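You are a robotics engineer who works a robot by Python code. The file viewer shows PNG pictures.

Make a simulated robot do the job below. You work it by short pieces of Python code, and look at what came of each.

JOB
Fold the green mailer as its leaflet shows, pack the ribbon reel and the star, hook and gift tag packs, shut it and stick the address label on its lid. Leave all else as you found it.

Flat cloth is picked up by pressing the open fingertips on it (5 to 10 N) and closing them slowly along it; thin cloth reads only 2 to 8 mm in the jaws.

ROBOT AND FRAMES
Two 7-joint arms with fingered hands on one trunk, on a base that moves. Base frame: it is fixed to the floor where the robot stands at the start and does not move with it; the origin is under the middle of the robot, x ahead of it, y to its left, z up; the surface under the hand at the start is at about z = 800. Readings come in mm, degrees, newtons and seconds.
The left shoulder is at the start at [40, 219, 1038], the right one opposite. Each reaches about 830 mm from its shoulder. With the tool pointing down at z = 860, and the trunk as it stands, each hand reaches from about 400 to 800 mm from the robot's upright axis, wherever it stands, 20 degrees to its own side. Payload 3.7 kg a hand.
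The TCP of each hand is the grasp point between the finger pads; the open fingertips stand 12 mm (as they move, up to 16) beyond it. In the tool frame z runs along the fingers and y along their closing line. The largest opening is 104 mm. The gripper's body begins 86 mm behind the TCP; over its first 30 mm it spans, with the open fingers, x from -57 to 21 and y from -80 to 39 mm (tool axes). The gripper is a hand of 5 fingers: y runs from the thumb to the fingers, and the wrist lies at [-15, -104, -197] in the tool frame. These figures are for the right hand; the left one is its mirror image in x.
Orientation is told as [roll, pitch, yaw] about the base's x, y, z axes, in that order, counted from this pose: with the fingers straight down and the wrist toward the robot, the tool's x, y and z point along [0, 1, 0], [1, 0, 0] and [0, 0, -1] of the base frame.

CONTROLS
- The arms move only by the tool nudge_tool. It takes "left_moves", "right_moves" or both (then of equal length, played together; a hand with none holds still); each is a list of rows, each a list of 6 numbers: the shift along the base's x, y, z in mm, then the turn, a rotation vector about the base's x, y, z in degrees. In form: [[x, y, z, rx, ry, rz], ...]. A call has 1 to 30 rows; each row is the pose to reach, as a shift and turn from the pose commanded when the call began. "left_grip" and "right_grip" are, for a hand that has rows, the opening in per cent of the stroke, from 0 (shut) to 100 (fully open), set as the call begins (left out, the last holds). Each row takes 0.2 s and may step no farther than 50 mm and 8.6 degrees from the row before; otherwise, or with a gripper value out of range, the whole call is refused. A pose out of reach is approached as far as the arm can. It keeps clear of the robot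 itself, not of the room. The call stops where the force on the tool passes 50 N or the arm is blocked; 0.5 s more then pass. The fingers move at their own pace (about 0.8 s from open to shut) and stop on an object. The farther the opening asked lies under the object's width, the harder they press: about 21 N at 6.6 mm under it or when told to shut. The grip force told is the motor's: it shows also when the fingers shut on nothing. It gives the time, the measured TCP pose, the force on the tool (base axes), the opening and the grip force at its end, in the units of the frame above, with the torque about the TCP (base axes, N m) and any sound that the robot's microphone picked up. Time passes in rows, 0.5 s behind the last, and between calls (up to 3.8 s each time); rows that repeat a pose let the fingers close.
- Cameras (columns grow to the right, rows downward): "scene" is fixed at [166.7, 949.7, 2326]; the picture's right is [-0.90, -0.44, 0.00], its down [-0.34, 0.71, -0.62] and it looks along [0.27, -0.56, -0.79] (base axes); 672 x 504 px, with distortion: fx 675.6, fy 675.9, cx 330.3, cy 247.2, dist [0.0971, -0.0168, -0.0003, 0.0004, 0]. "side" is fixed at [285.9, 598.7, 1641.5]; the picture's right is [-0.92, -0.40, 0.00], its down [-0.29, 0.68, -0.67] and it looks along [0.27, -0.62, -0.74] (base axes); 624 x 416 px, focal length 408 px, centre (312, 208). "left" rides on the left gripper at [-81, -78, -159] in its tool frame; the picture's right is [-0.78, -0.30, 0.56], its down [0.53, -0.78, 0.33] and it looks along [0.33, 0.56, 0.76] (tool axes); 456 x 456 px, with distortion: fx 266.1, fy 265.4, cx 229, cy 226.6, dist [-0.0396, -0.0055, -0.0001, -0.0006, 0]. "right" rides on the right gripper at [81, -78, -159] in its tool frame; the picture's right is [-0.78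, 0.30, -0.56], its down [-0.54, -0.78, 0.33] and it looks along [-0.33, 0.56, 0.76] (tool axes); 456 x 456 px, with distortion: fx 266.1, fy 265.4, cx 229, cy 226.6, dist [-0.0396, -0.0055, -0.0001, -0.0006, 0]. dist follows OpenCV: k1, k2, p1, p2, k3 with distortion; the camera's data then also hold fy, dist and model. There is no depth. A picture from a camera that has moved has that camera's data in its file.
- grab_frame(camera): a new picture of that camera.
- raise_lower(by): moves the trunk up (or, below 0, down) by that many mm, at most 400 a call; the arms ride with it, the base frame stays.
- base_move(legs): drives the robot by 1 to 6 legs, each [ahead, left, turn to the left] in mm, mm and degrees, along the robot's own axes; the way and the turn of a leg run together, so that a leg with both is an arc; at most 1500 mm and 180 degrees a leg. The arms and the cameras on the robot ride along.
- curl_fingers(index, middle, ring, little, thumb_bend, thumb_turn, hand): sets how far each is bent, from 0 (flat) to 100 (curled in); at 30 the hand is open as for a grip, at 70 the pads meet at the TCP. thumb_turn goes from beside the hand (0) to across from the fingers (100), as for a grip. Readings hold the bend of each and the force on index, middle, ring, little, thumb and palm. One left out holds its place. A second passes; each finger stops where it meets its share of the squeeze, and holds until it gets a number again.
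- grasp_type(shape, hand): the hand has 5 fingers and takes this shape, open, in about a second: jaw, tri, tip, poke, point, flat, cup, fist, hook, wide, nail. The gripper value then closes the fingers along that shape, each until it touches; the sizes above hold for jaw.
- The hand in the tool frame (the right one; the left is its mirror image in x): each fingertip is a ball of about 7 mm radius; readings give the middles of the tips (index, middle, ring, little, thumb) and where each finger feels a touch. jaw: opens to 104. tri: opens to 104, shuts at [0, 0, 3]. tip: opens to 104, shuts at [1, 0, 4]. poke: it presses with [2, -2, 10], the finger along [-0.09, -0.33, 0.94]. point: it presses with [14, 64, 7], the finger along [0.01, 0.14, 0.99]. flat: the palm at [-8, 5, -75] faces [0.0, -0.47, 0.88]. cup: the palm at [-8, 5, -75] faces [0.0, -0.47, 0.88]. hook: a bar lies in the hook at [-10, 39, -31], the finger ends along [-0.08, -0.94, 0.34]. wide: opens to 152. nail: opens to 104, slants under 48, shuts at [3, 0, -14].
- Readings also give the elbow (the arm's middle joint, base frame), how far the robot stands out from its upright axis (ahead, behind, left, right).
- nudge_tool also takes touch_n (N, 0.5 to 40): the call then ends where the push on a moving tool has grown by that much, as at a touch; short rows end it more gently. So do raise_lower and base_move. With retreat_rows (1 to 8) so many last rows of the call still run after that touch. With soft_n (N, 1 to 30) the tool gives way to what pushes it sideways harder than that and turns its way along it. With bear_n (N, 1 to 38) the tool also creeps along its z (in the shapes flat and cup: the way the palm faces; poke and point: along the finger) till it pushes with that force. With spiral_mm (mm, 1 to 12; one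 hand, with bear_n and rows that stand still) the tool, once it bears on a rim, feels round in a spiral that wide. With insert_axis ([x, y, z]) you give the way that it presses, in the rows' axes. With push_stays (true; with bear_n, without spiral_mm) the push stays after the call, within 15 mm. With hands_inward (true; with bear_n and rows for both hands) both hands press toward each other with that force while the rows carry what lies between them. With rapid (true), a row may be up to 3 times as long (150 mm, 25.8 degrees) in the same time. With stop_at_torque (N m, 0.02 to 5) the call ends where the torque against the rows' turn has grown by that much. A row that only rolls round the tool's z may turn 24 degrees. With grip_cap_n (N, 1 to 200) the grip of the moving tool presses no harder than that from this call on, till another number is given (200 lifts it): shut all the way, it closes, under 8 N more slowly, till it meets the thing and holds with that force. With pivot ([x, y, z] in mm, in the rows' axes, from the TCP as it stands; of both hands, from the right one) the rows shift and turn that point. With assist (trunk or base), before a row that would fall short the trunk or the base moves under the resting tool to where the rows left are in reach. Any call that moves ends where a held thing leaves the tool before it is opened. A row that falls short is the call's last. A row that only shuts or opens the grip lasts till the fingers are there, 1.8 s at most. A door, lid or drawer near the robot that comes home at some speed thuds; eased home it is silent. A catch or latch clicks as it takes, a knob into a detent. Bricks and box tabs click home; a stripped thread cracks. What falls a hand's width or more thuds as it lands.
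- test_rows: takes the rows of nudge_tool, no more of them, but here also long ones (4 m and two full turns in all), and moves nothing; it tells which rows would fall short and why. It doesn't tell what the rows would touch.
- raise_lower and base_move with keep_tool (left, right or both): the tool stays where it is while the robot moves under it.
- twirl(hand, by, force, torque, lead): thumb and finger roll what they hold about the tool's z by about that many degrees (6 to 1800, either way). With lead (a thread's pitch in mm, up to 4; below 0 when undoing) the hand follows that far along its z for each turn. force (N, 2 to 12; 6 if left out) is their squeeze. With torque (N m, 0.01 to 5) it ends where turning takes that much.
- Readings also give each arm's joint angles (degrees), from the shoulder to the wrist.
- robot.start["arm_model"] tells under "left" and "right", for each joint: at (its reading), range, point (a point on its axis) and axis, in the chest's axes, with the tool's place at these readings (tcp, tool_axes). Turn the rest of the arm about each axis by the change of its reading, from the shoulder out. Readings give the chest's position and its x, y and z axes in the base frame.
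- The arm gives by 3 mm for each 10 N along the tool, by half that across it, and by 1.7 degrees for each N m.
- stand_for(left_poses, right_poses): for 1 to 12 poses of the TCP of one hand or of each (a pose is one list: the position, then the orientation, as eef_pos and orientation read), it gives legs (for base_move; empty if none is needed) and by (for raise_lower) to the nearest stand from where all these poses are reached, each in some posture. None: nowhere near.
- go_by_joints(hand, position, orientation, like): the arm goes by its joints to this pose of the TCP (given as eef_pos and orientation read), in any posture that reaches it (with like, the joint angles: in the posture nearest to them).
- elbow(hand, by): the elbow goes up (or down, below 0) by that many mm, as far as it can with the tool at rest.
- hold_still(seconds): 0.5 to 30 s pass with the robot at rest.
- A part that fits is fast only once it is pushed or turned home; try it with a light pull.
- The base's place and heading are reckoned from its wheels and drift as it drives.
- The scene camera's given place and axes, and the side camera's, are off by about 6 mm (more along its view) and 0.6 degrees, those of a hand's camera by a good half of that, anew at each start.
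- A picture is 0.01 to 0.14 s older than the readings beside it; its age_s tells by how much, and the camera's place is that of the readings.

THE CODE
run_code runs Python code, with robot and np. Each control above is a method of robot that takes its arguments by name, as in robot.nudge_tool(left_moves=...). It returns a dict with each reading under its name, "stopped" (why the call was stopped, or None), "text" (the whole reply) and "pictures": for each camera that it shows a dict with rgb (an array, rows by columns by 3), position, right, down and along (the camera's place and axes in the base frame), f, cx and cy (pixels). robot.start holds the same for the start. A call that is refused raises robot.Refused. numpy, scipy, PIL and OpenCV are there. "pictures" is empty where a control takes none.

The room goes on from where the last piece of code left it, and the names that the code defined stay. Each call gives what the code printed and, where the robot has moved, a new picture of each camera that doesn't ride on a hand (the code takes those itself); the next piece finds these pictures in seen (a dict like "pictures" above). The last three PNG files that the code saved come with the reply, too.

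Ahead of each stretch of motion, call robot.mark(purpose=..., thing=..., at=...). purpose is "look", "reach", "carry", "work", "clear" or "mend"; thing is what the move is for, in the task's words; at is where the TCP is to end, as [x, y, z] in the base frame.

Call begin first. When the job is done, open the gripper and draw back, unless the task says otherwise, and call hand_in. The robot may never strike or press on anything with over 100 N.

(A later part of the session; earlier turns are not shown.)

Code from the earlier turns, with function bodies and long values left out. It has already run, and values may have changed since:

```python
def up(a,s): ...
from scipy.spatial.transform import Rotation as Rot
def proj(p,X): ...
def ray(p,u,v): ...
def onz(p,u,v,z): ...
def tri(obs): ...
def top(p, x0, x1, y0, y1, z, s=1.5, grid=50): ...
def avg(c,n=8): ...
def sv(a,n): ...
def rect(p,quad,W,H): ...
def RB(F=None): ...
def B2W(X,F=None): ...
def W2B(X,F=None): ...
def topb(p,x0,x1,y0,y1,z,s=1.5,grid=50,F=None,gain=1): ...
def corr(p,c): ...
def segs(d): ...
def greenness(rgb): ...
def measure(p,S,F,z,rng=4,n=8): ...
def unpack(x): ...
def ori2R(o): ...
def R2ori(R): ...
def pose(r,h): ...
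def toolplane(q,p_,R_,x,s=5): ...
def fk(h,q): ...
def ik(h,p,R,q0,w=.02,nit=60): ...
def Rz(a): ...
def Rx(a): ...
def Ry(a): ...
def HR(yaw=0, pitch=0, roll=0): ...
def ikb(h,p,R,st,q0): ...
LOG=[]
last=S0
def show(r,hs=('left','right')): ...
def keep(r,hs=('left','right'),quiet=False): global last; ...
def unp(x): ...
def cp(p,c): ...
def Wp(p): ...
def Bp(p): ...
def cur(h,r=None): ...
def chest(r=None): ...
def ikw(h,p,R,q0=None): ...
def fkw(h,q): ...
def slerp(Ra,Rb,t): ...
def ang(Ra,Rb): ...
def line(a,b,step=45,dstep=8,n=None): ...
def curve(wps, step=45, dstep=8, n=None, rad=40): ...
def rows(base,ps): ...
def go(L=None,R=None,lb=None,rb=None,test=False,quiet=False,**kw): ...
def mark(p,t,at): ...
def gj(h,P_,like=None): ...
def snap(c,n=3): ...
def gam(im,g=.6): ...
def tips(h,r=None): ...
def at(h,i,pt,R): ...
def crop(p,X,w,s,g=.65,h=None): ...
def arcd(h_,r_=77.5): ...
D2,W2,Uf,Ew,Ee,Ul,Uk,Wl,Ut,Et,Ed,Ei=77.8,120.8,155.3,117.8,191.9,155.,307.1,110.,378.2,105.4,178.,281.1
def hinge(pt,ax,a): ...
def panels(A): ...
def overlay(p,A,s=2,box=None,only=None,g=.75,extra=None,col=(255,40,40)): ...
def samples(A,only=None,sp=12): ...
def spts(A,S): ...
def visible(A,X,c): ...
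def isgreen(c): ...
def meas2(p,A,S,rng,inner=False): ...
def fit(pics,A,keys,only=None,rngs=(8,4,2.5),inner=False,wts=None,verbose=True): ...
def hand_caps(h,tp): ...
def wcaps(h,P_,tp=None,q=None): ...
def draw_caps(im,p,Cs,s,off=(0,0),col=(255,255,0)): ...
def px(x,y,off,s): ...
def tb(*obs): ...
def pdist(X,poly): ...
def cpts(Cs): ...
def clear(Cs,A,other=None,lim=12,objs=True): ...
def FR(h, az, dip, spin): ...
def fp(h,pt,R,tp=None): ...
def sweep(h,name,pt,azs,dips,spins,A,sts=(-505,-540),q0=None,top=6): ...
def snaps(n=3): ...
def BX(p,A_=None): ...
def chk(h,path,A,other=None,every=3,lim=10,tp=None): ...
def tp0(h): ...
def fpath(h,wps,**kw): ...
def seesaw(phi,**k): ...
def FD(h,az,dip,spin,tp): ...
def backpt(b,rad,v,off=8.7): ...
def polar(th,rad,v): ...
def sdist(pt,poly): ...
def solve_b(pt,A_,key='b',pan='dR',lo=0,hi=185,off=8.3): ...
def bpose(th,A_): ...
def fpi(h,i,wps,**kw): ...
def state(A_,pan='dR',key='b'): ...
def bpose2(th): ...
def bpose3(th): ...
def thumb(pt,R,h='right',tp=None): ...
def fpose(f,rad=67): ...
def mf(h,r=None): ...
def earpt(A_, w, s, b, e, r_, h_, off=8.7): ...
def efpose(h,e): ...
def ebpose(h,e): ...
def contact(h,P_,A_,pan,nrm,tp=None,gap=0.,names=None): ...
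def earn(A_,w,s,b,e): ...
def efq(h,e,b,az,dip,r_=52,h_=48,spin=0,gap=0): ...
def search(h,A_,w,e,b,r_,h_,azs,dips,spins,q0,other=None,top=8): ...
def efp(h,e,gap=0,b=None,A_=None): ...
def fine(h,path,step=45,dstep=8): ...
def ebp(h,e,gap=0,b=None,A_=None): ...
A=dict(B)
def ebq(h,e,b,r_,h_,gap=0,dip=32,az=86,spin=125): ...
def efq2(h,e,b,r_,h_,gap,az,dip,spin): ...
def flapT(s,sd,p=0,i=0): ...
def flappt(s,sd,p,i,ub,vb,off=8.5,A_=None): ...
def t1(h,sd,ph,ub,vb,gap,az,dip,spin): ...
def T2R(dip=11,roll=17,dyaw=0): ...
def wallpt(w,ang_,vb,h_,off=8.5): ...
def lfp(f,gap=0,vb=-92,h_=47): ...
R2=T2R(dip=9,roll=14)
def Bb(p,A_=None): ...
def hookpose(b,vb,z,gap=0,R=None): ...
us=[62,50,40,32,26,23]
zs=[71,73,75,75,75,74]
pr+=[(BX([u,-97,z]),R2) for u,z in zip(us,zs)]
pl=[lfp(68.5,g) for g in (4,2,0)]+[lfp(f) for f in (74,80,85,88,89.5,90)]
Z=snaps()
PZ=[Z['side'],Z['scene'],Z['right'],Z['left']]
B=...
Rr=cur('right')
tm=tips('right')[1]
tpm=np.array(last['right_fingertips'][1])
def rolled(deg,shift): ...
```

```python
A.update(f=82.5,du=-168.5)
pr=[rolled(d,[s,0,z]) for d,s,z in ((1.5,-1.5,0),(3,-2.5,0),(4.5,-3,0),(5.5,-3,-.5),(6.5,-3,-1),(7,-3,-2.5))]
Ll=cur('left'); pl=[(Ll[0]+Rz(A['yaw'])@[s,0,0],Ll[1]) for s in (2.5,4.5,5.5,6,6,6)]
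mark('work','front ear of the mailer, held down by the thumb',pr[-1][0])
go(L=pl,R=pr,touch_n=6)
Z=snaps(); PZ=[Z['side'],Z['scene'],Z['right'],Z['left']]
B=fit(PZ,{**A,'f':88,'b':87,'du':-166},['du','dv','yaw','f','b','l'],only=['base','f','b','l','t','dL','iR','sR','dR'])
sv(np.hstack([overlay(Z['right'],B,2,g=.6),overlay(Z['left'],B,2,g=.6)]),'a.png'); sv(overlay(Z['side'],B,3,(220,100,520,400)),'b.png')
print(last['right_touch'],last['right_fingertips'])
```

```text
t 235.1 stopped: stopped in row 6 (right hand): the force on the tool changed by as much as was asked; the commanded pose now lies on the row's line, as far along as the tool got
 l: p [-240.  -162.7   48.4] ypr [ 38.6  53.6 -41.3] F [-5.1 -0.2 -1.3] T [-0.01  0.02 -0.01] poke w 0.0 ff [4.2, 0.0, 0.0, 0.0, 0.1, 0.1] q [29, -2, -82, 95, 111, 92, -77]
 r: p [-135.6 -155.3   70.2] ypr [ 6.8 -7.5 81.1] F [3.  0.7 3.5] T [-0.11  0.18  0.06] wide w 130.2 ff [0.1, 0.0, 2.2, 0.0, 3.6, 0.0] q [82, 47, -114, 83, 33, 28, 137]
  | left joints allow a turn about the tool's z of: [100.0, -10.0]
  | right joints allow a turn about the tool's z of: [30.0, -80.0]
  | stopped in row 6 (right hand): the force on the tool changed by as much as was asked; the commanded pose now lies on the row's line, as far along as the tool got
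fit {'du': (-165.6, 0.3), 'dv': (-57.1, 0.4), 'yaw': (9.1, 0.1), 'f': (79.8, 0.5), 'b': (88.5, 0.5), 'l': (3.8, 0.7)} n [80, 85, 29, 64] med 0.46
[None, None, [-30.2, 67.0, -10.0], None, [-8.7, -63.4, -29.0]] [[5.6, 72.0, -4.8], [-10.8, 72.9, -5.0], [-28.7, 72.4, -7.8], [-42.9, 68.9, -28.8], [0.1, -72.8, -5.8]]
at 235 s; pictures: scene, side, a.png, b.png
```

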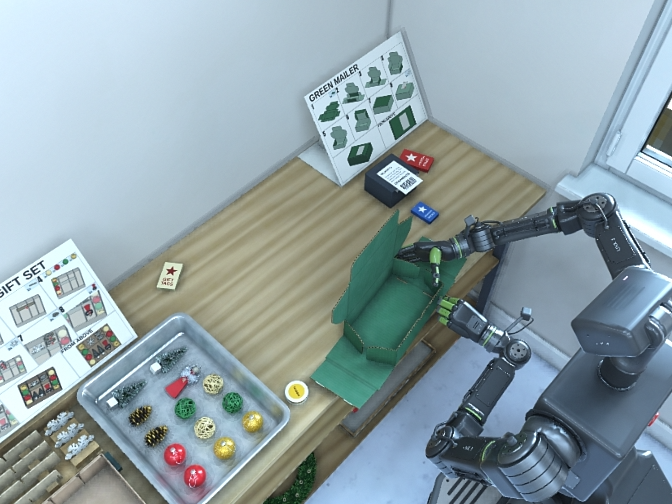

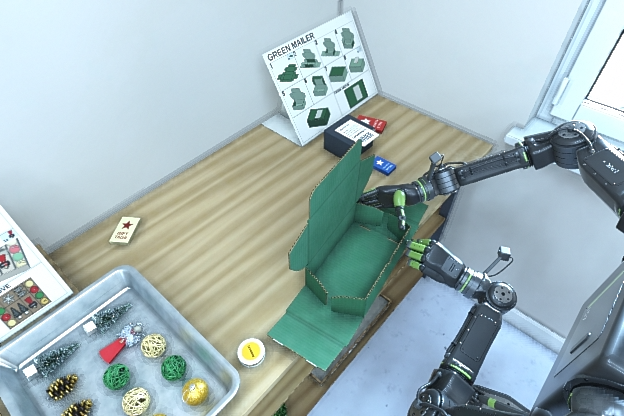

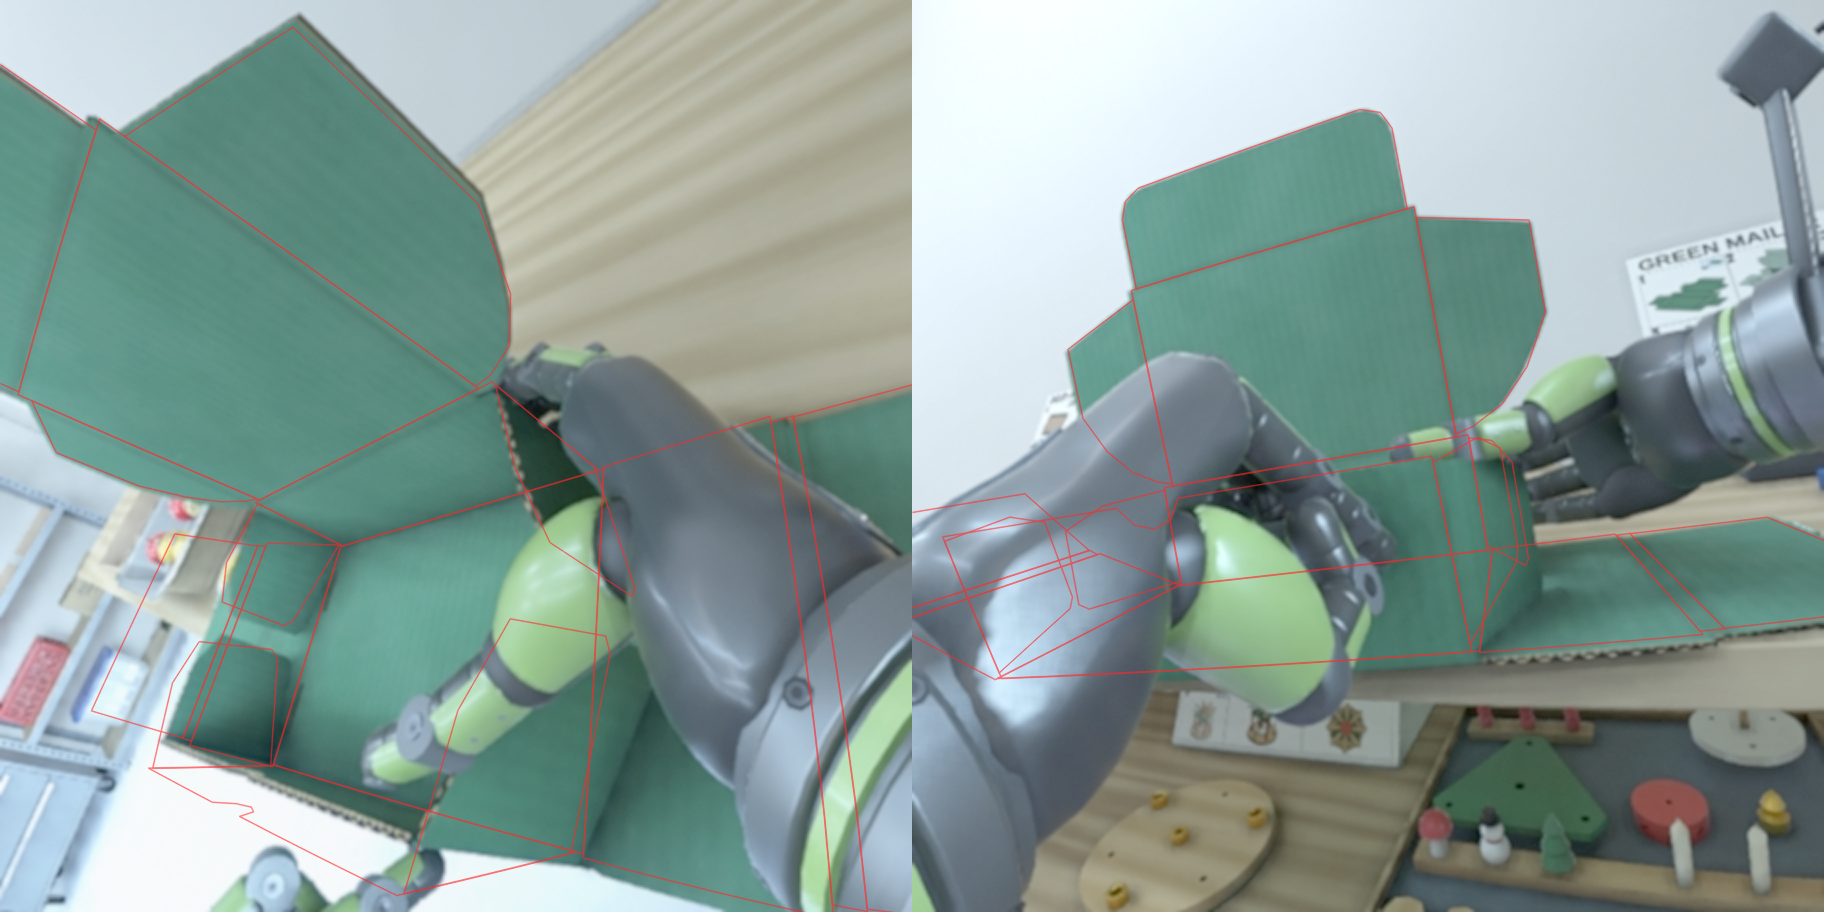

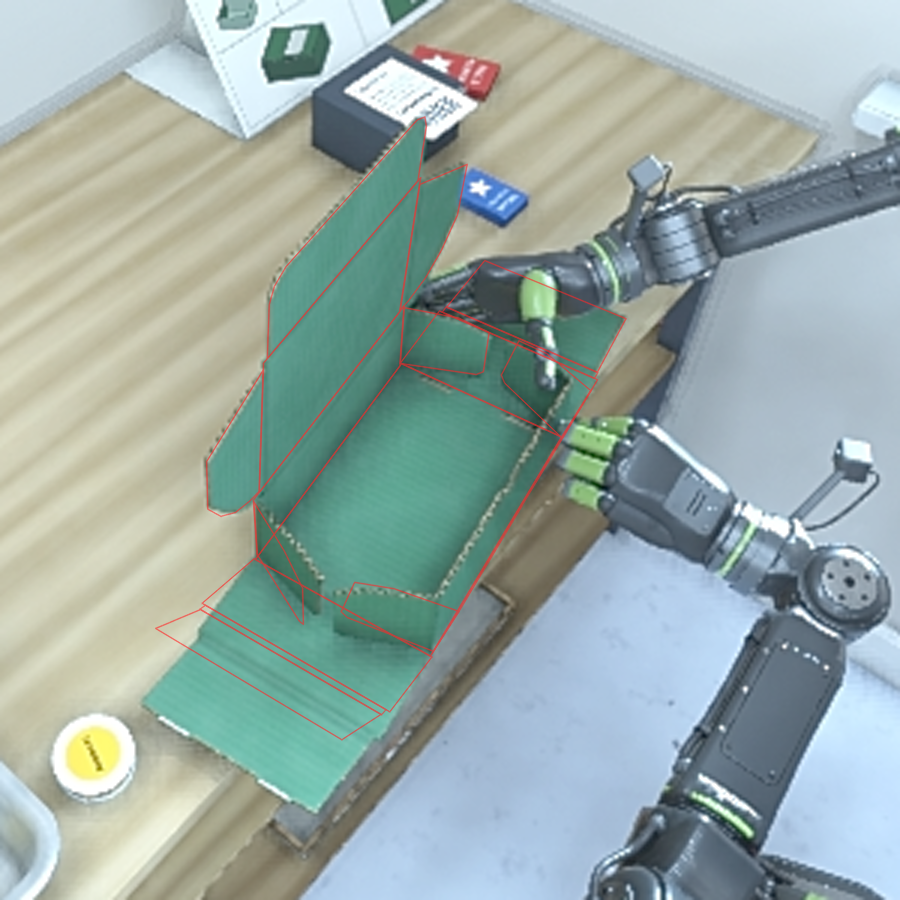

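```python
B=fit(PZ,{**B,'f':91,'sL':4,'efL':70,'ebL':68,'efR':68},['du','dv','yaw','f','b','l','sL','iL','efL','ebL','efR','ebR'],rngs=(6,4,2.5))
A.update(B)
Rr=cur('right'); tm=tips('right')[1]; tpm=np.array(last['right_fingertips'][1])
pr=[rolled(d,[0,0,z]) for d,z in ((.4,-.6),(.8,-1.2),(1.2,-1.8))]
go(R=pr,touch_n=5.5)
print(last['right_touch'],last['right_fingertips'])
sv(np.hstack([overlay(Z['right'],B,2,g=.6),overlay(Z['side'],B,3,(220,100,524,404))]),'a.png')
```

```text
fit {'du': (-164.8, 0.3), 'dv': (-57.2, 0.3), 'yaw': (8.9, 0.1), 'f': (79.3, 0.5), 'b': (89.5, 0.5), 'l': (2.6, 0.7), 'sL': (-0.7, 1.7), 'iL': (16.0, 2.8), 'efL': (96.9, 5.0), 'ebL': (62.2, 10.9), 'efR': (66.0, 1.0), 'ebR': (70.0, 9.0)} n [117, 118, 49, 69] med 0.43
t 236.3 stopped: None
 l: p [-240.9 -161.3   48.7] ypr [ 38.8  53.5 -41.5] F [-4.7 -0.8 -0.8] T [ 0.01 -0.02 -0.04] poke w 0.0 ff [3.7, 0.0, 0.0, 0.1, 0.0, 0.1] q [29, -2, -82, 95, 111, 92, -77]
 r: p [-136.7 -156.7   69.7] ypr [ 6.9 -6.9 81.1] F [ 4.2 -1.5  6.2] T [-0.31  0.47  0.07] wide w 131.2 ff [0.3, 0.0, 1.3, 0.0, 8.1, 0.0] q [81, 47, -113, 83, 33, 29, 136]
  | right joints allow a turn about the tool's z of: [30.0, -70.0]
[None, None, [-28.6, 67.2, -10.2], None, [-7.8, -61.4, -30.1]] [[5.6, 72.0, -4.8], [-10.8, 72.9, -5.0], [-27.0, 72.3, -8.3], [-42.9, 68.9, -28.8], [1.8, -74.6, -5.7]]
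at 236 s; pictures: scene, side, a.png
```

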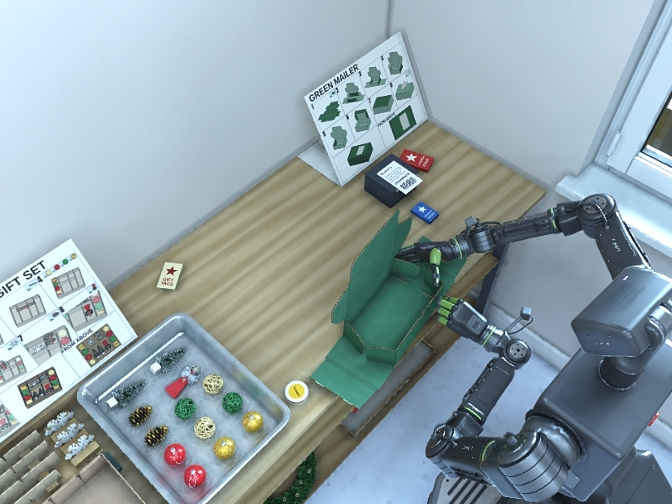

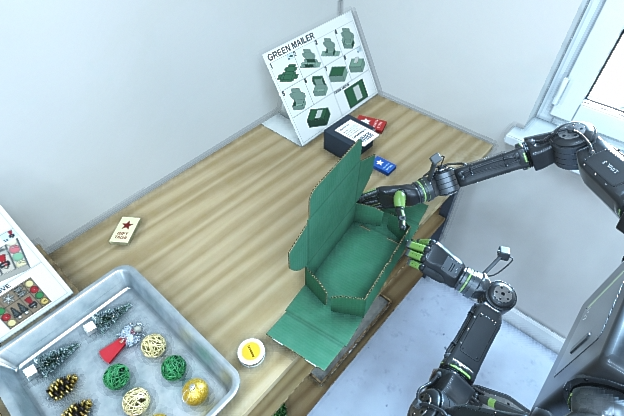

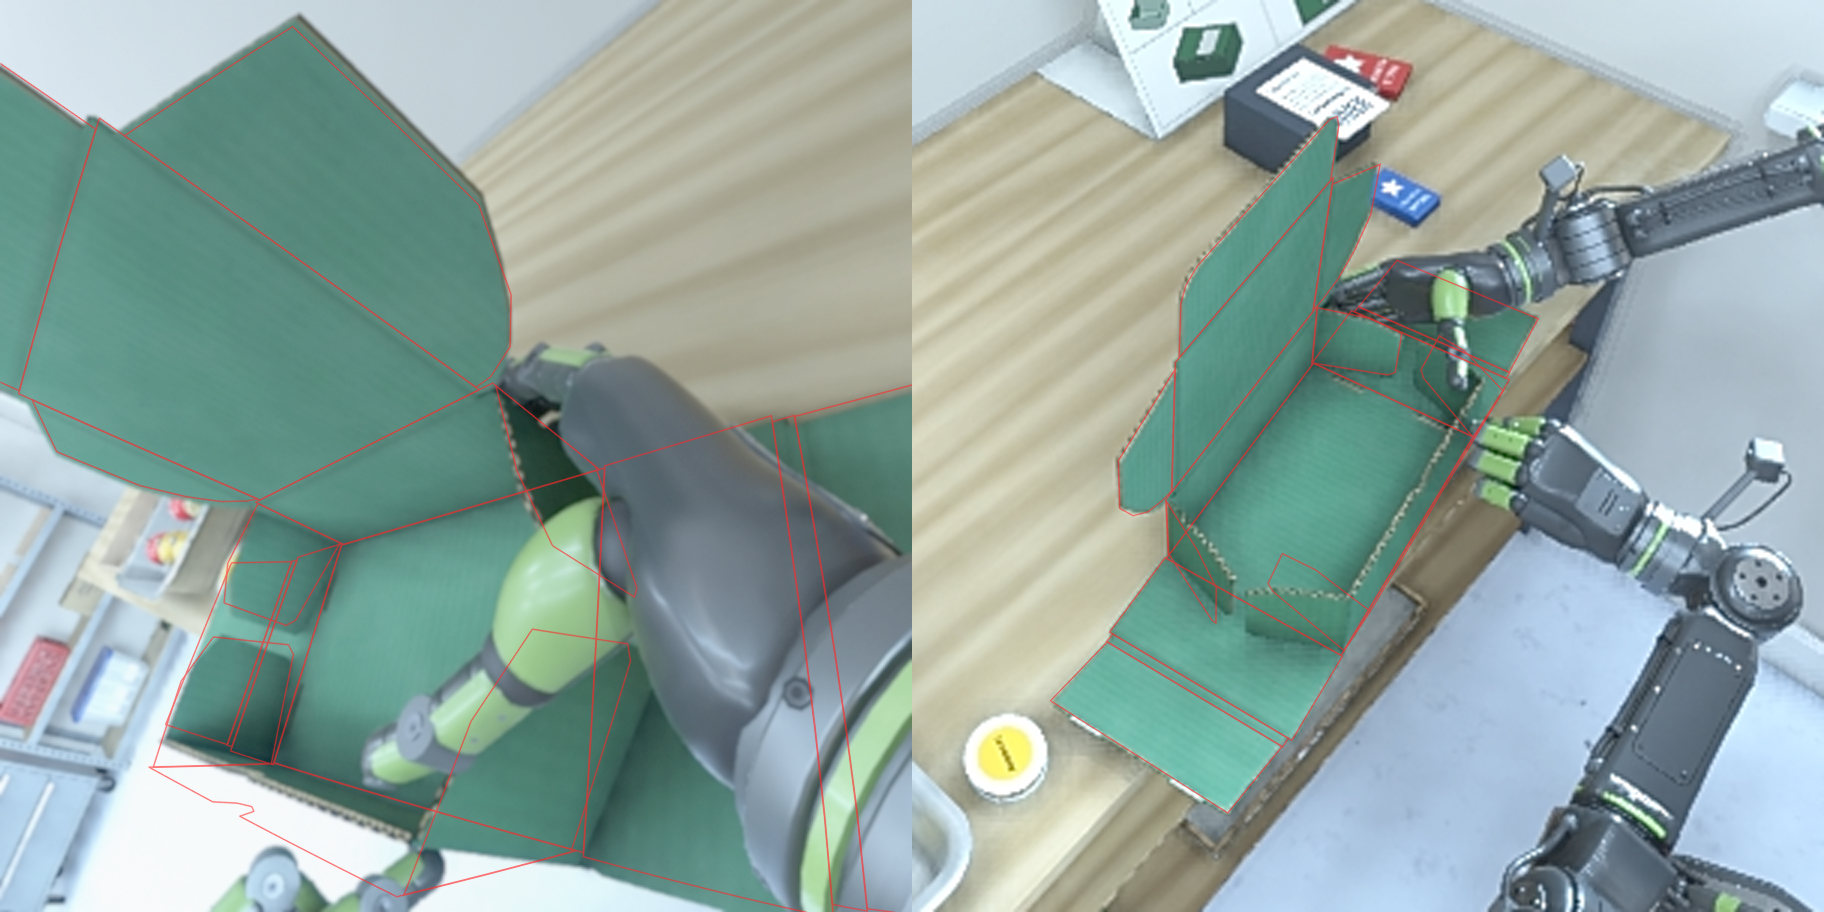

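```python
A.update(f=92,b=89,l=2.6,sL=2,pL=7,iL=7,efL=70,ebL=68,efR=66,ebR=70,du=-166.5)
TJ0={'right':np.array([[6,7,4],[-11,7,4],[-27,8,0],[-42,10,-12],[0,-8,3.]])}; TJ1={'right':np.array([[6,59,3],[-11,59,4],[-28,60,0],[-43,57,-19],[0,-60,2.]])}
for T in (TJ0,TJ1): T['left']=T['right']*[-1,1,1]
def TJ(h,w):
    g=w/104; T=TJ0[h]*(1-g)+TJ1[h]*g; T=T.copy(); T[:,2]+=4*g*(1-g)*np.array([4,4,4,3,3.]); return T
def LR(p,h='left'): return HR(A['yaw']+(-90 if h=='left' else 90),p)
Ll=cur('left'); W0=(BX([-10,W2+92,78]),LR(20))
pl=curve([Ll,(Ll[0]+Rz(A['yaw'])@[-28,0,6],Ll[1]),(np.array([-268,-50,112.]),slerp(Ll[1],W0[1],.45)),(np.array([-225,95,120.]),slerp(Ll[1],W0[1],.88)),W0],step=46,dstep=8.4,rad=35)
OR=wcaps('right',cur('right'))
chk('left',pl,A,other=[cur('right')],every=2,lim=12)
for P_,tp in ((W0,TJ1['left']),((BX([-10,W2+52,40]),LR(25)),TJ0['left']),((BX([-10,W2+8,40]),LR(25)),TJ0['left'])):
    print(clear(wcaps('left',P_,tp),A,OR,lim=20), clear(wcaps('left',P_,tp),{**A,'sL':30,'efL':95,'ebL':95},OR,lim=8))
t=go(L=pl,test=True);print(len(pl),t[:150])
if 'fall short' not in t:
    mark('reach','left ears of the mailer',BX([-10,W2+52,40]))
    go(L=pl)
    keep(robot.grasp_type(shape='jaw',hand='left'))
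    Z=snaps()
    sv(np.hstack([overlay(Z['right'],A,2,g=.6),overlay(Z['left'],A,2,g=.6)]),'a.png'); sv(overlay(Z['side'],A,3,(220,100,520,400)),'b.png')
```

```text
l 0 [-267. -153.   61.] e0 m19 [7, -4, -64, 105, 97, 68, -89] {}
l 2 [-268. -112.   81.] e0 m21 [13, 13, -63, 123, 122, 61, -106] {}
l 4 [-268.  -71.  101.] e0 m9 [43, 37, -80, 135, 149, 66, -96] {}
l 6 [-260.  -24.  113.] e0 m8 [88, 53, -115, 136, 156, 46, -72] {}
l 8 [-244.   30.  116.] e0 m14 [112, 60, -133, 127, 136, 13, -47] {}
l 10 [-228.   85.  117.] e0 m33 [42, 59, -38, 111, 106, -49, -38] {}
l 12 [-209.  151.   78.] e0 m37 [43, 50, -30, 89, 109, -78, -59] {}
{} {}
{'m2-efL': 2.5, 'm2-ebL': 2.8, 'r2-ebL': 3.0, 'm3-ebL': 3.9, 'm3-efL': 4.0, 'r3-ebL': 4.2, 'i2-efL': 11.1} {'t1-iL': -15.3, 't3-pL': -8.4, 't2-iL': -8.4, 't3-sL': -8.3, 't3-iL': -7.8, 't2-pL': 0.7, 'i3-sL': 2.6}
{'t3-efL': -8.1, 'l3-ebL': 2.8, 'l2-ebL': 5.6, 't2-efL': 5.9, 'i3-efL': 9.7, 'i2-efL': 10.8, 'r3-ebL': 11.4} {'r2-ebL': -8.8, 'r3-ebL': -7.8, 'm2-efL': -5.8, 'm3-efL': -5.3, 'i2-efL': -5.2, 'm2-ebL': -4.4, 'i3-efL': -4.2}
13 every row is in reach
left fingertips at the last pose, as now bent (base frame): [[441.0, 238.0, 875.0], [454.0, 258.0, 921.0], [472.0, 261.0, 927.0]
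t 239.6 stopped: None
 l: p [-208.6  153.7   77.6] ypr [-81.3  20.2  -0. ] F [-0.5 -1.1  0. ] T [ 0.01  0.04 -0.02] poke w 0.0 ff [0.1, 0.0, 0.1, 0.0, 0.0, 0.0] q [91, 62, -103, 90, 149, -53, -80]
 r: p [-135.3 -153.2   69. ] ypr [ 6.8 -7.2 81. ] F [ 2.9 -0.8  7.3] T [-0.3   0.43  0.09] wide w 131.1 ff [0.4, 0.1, 1.0, 0.1, 8.2, 0.1] q [81, 47, -113, 83, 33, 29, 136]
  | left joints allow a turn about the tool's z of: [130.0, -40.0]
t 240.5 stopped: None
 l: p [-208.5  153.5   77.3] ypr [-81.3  20.1   0.1] F [ 0.3  0.4 -0.6] T [-0.03  0.02  0.  ] jaw w 95.8 ff [0.1, 0.0, 0.1, 0.1, 0.1, 0.0] q [91, 62, -103, 89, 148, -53, -80]
 r: p [-135.6 -152.9   69.5] ypr [ 6.8 -7.2 81. ] F [ 2.8 -0.6  9.5] T [-0.35  0.53  0.09] wide w 132.5 ff [0.3, 0.0, 0.9, 0.0, 9.4, 0.0] q [81, 47, -113, 83, 33, 29, 136]
at 241 s; pictures: scene, side, a.png, b.png
```

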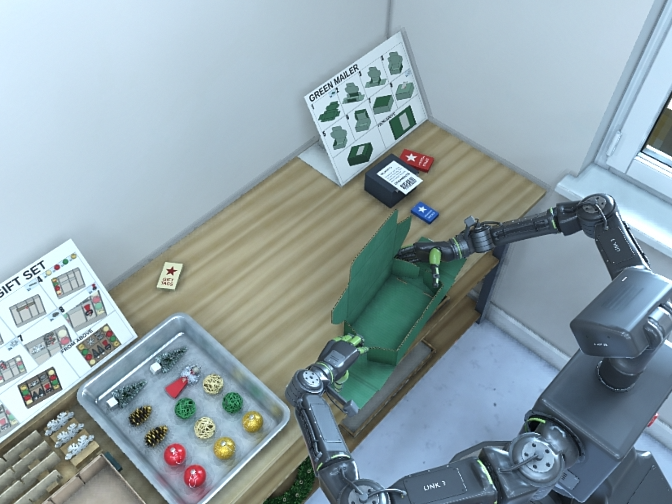

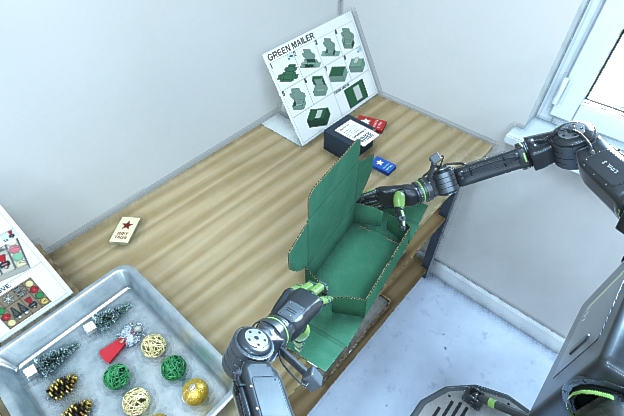

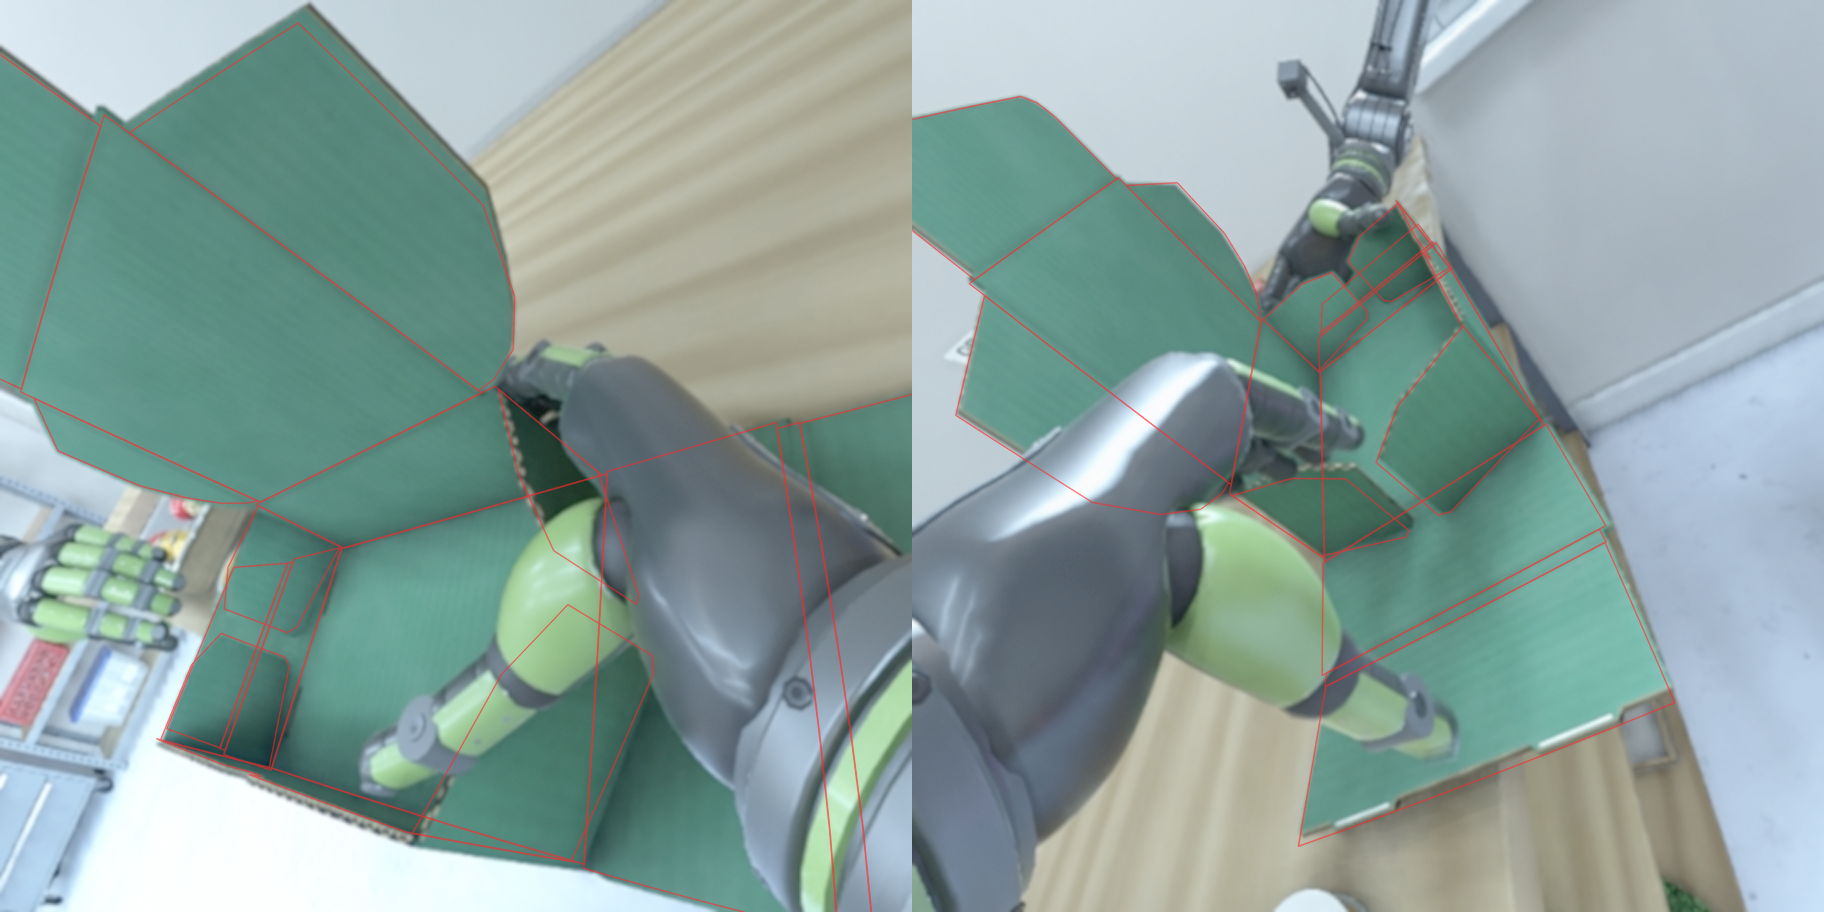

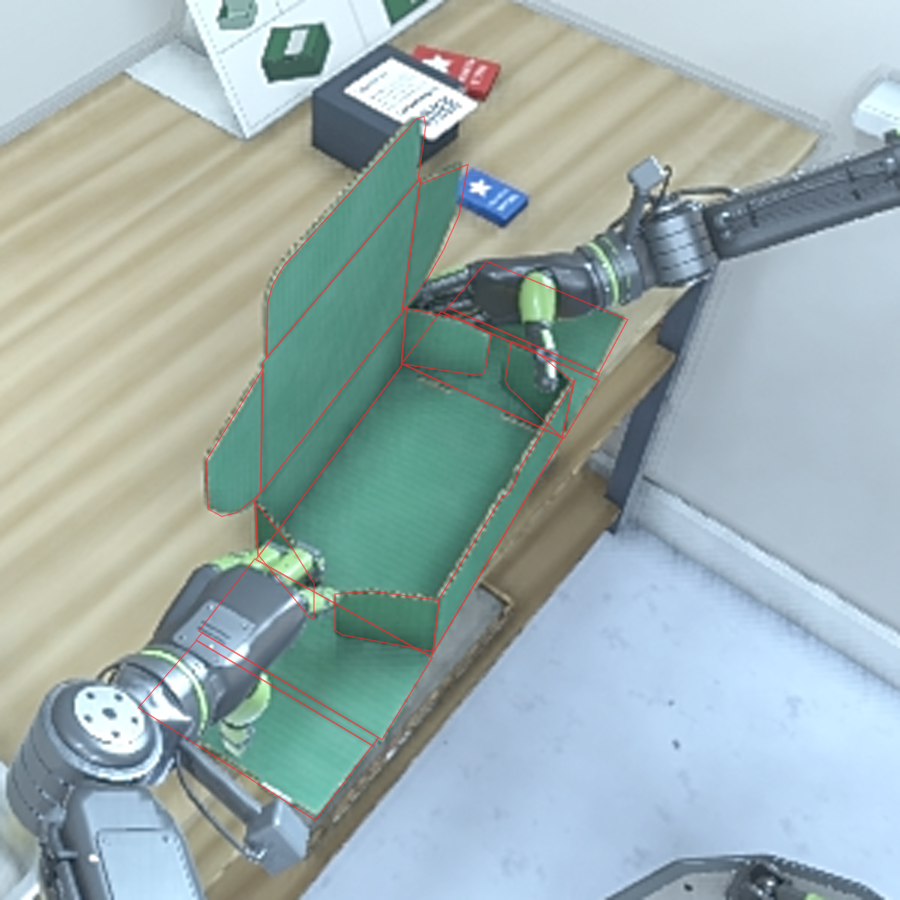

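```python
PZ=[Z['side'],Z['scene'],Z['right'],Z['left']]
B=fit(PZ,{**A,'f':91,'ebL':72,'sL':3},['du','dv','yaw','b','l','sL','iL','efL','ebL'],rngs=(4,2.5))
A.update(B); A['du']-=1.5
for w in (22,18,14,10):
    P_=(BX([-10,W2+w,47]),LR(31)); print(w,clear(wcaps('left',P_,TJ0['left']),{**A,'efL':96,'ebL':96,'sL':30},lim=3))
pl=line(cur('left'),(BX([-10,W2+62,49]),LR(31)),n=5)+[(BX([-10,W2+w,47]),LR(31)) for w in (48,38,29,21,14)]
mark('work','left ears of the mailer',pl[-1][0])
go(L=pl,left_grip=0)
Z=snaps()
sv(np.hstack([overlay(Z['right'],A,2,g=.6),gam(up(Z['left']['rgb'],2),.6)]),'a.png'); sv(np.hstack([crop(Z['side'],[-170,30,50],150,6),crop(Z['scene'],[-170,30,50],150,6)]),'b.png')
```

```text
fit {'du': (-167.7, 0.2), 'dv': (-57.7, 0.3), 'yaw': (9.1, 0.1), 'b': (86.8, 0.4), 'l': (4.9, 0.6), 'sL': (-0.7, 1.3), 'iL': (15.1, 2.4), 'efL': (72.1, 5.5), 'ebL': (70.5, 1.7)} n [101, 98, 52, 74] med 0.58
22 {'cuff-iL': -12.4, 't1-iL': -2.6, 't2-iL': 0.5}
18 {'cuff-iL': -14.0, 't1-iL': 0.6, 'm2-efL': 2.8}
14 {'cuff-iL': -15.0, 'm2-efL': -0.6, 'r2-ebL': -0.2, 'm3-efL': 0.4, 'm2-ebL': 0.4, 'r3-ebL': 0.8, 'm3-ebL': 1.4}
10 {'cuff-iL': -15.4, 'r2-ebL': -4.2, 'm2-efL': -3.2, 'r3-ebL': -3.2, 'm3-efL': -2.2, 'm2-ebL': -1.8, 'm3-ebL': -0.8}
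t 243.3 stopped: None
 l: p [-199.6   73.2   47.4] ypr [-80.7  30.8  -0.4] F [0.1 0.3 0.6] T [-0.02 -0.03 -0.01] jaw w 58.1 ff [0.1, 0.0, 0.3, 0.0, 0.0, 0.0] q [68, 55, -82, 89, 146, -46, -81]
 r: p [-136.8 -155.1   68.9] ypr [ 6.6 -6.9 81.1] F [ 1.6 -1.8  5.2] T [-0.16  0.25 -0.04] wide w 126.9 ff [0.9, 0.3, 0.0, 0.1, 4.8, 0.1] q [81, 48, -113, 83, 34, 28, 135]
  | left joints allow a turn about the tool's z of: [130.0, -40.0]
at 244 s; pictures: scene, side, a.png, b.png
```

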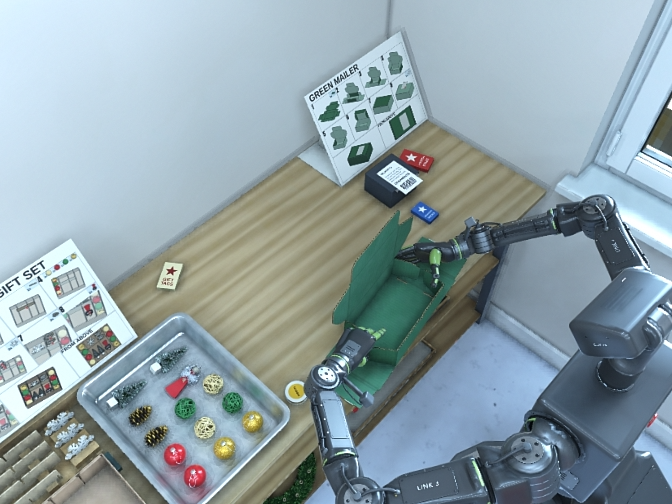

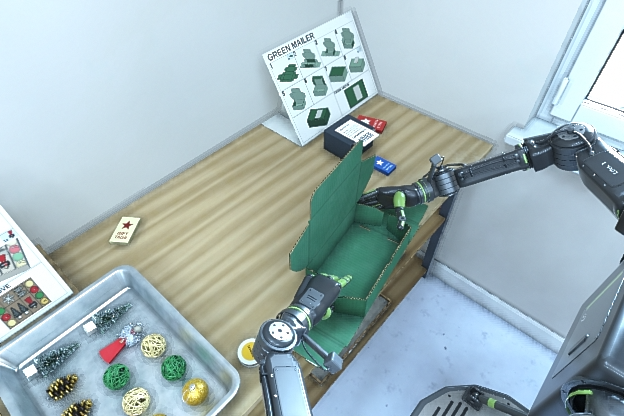

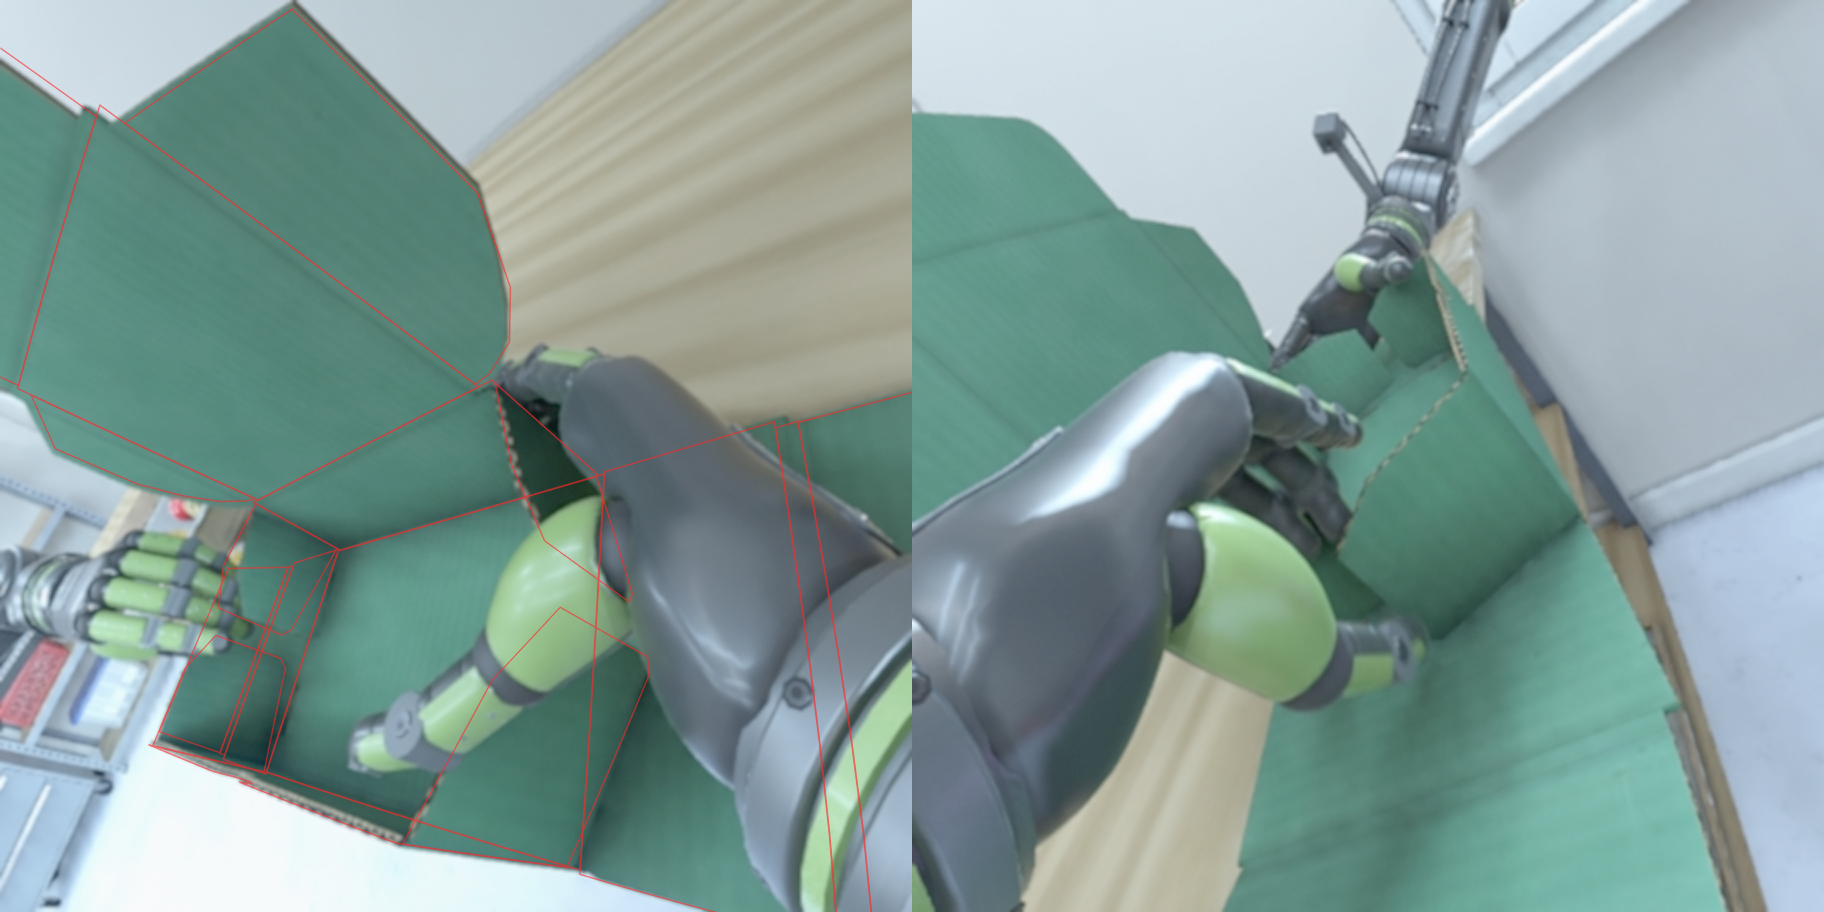

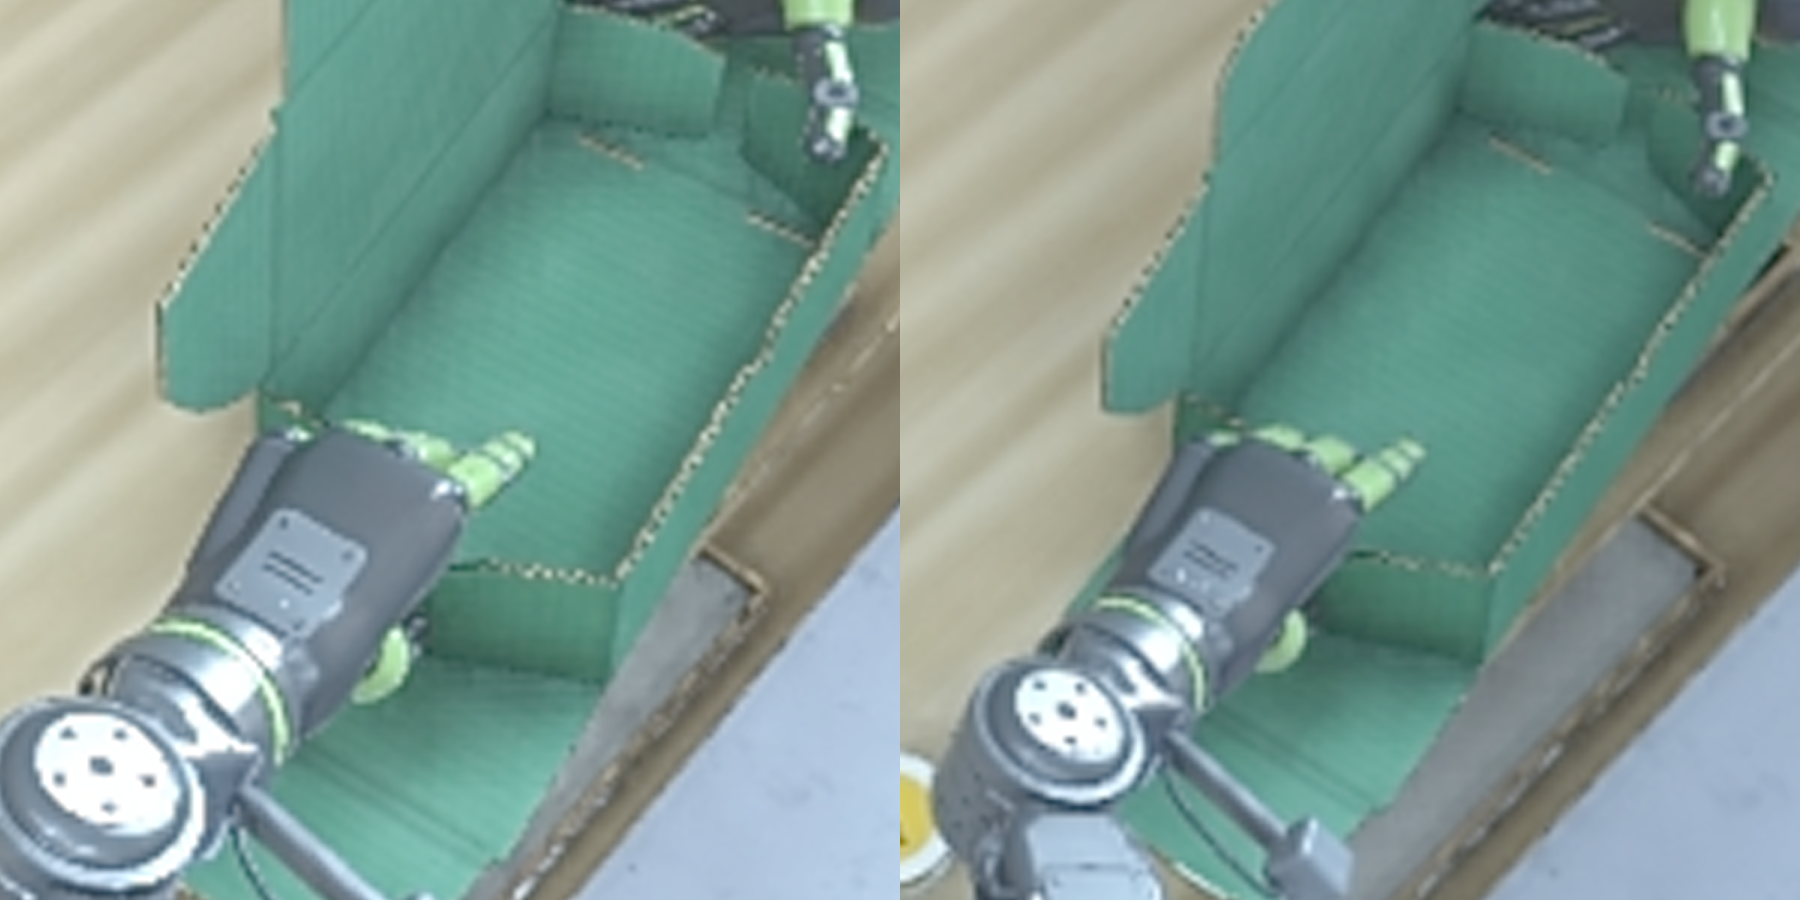

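```python
print(last['text'])
print([Bb(t).round().tolist() for t in tips('left')]); print([Bb(t).round().tolist() for t in tips('right')])
print(LOG[-2]['left_fingertips'],LOG[-2]['left_bend'])
```

```text
t: 243.3
left_eef_pos: [427.0, 162.3, 847.4]
left_orientation: [-0.4, -30.8, -98.7]
left_ft_force: [0.2, 0.3, 0.6]
left_ft_torque: [-0.03, -0.02, -0.01]
left_gripper_width: 58.1
left_gripper_force: 0.2
left_shape: jaw
left_bend: [32.0, 58.0, 59.0, 62.0, 51.0, 100.0]
left_finger forces: [0.1, 0.0, 0.3, 0.0, 0.0, 0.0]
left_fingertips: [[-6.2, 55.5, 3.6], [10.7, 22.5, 3.3], [26.7, 22.2, 0.2], [43.2, 19.9, -11.7], [-0.6, -31.8, 3.0]]
left_joint angles: [68.4, 55.3, -81.5, 89.4, 146.0, -46.3, -81.4]
left_elbow: [275.5, 565.2, 1018.1]
right_eef_pos: [416.1, -74.3, 868.9]
right_orientation: [81.1, 6.9, -11.4]
right_ft_force: [1.0, -2.2, 5.2]
right_ft_torque: [-0.07, 0.29, -0.04]
right_gripper_width: 126.9
right_gripper_force: 0.2
right_shape: wide
right_bend: [23.0, 24.0, 20.0, 23.0, 0.0, 100.0]
right_finger forces: [0.9, 0.3, 0.0, 0.1, 4.8, 0.1]
right_fingertips: [[5.6, 71.7, -4.9], [-11.3, 70.3, -1.6], [-28.9, 74.2, -8.3], [-42.7, 62.0, -23.0], [5.7, -71.5, -5.3]]
right_touch: [[7.2, 60.7, -17.9], [-11.5, 63.8, -2.0], -, -, [-6.1, -61.9, -31.3]]
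right_joint angles: [81.1, 47.6, -112.9, 83.1, 33.5, 28.4, 135.4]
right_elbow: [31.2, -310.3, 1045.8]
left joints allow a turn about the tool's z of: [130.0, -40.0]
trunk travel left (down, up): [-327.0, 145.0]
robot x, y, heading: [-83.5, 190.6, -18.4]
stands out: [643.0, 387.0, 538.0, 515.0]
chest position: [-79.3, 189.7, 1086.2]
chest axes: [[0.9494, -0.314, -0.0019], [0.314, 0.9494, -0.0001], [0.0018, -0.0005, 1.0]]
[[-15.0, 85.0, 73.0], [1.0, 113.0, 56.0], [17.0, 115.0, 58.0], [34.0, 123.0, 67.0], [-10.0, 160.0, 29.0]]
[[88.0, -108.0, 67.0], [85.0, -108.0, 50.0], [86.0, -117.0, 33.0], [72.0, -133.0, 23.0], [-54.0, -103.0, 84.0]]
[[-5.1, 52.9, 4.9], [11.3, 56.4, 4.0], [27.6, 53.0, 1.8], [42.3, 48.4, -14.7], [0.3, -55.1, 3.1]] [34.0, 32.0, 35.0, 41.0, 35.0, 98.0]
at 244 s; pictures: none, as the robot has not moved
```

```python
pl=[(BX([-10,W2+w,z]),LR(31)) for w,z in ((24,56),(45,60),(66,58),(74,54))]
mark('mend','left ears of the mailer',pl[-1][0])
go(L=pl,left_grip=0)
print(last['left_fingertips'],last['left_bend'],last['left_gripper_force'],last['right_fingertips'])
```

```text
t 246.3 stopped: None
 l: p [-209.   131.6   53.8] ypr [-80.9  31.    0.3] F [-0.2 -0.3 -0.5] T [ 0.07 -0.01  0.02] jaw w 9.9 ff [0.0, 0.1, 0.0, 0.1, 0.1, 0.1] q [66, 62, -77, 88, 148, -54, -86]
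 r: p [-136.9 -154.7   68.9] ypr [ 6.7 -6.9 81.1] F [ 1.6 -0.6  4.5] T [-0.18  0.28  0.06] wide w 126.7 ff [0.4, 0.1, 0.6, 0.0, 4.8, 0.0] q [81, 48, -113, 83, 34, 28, 135]
  | left joints allow a turn about the tool's z of: [120.0, -40.0]
[[-6.4, 34.7, 3.7], [10.7, 2.8, 3.4], [27.3, 3.3, 0.7], [42.7, 5.7, -12.1], [-0.1, -4.3, 4.0]] [49.0, 71.0, 71.0, 71.0, 71.0, 100.0] 0.1 [[5.6, 71.7, -4.9], [-11.3, 70.3, -1.6], [-27.1, 71.6, -6.7], [-42.7, 62.0, -23.0], [5.7, -71.5, -5.3]]
at 246 s; pictures: scene, side
```

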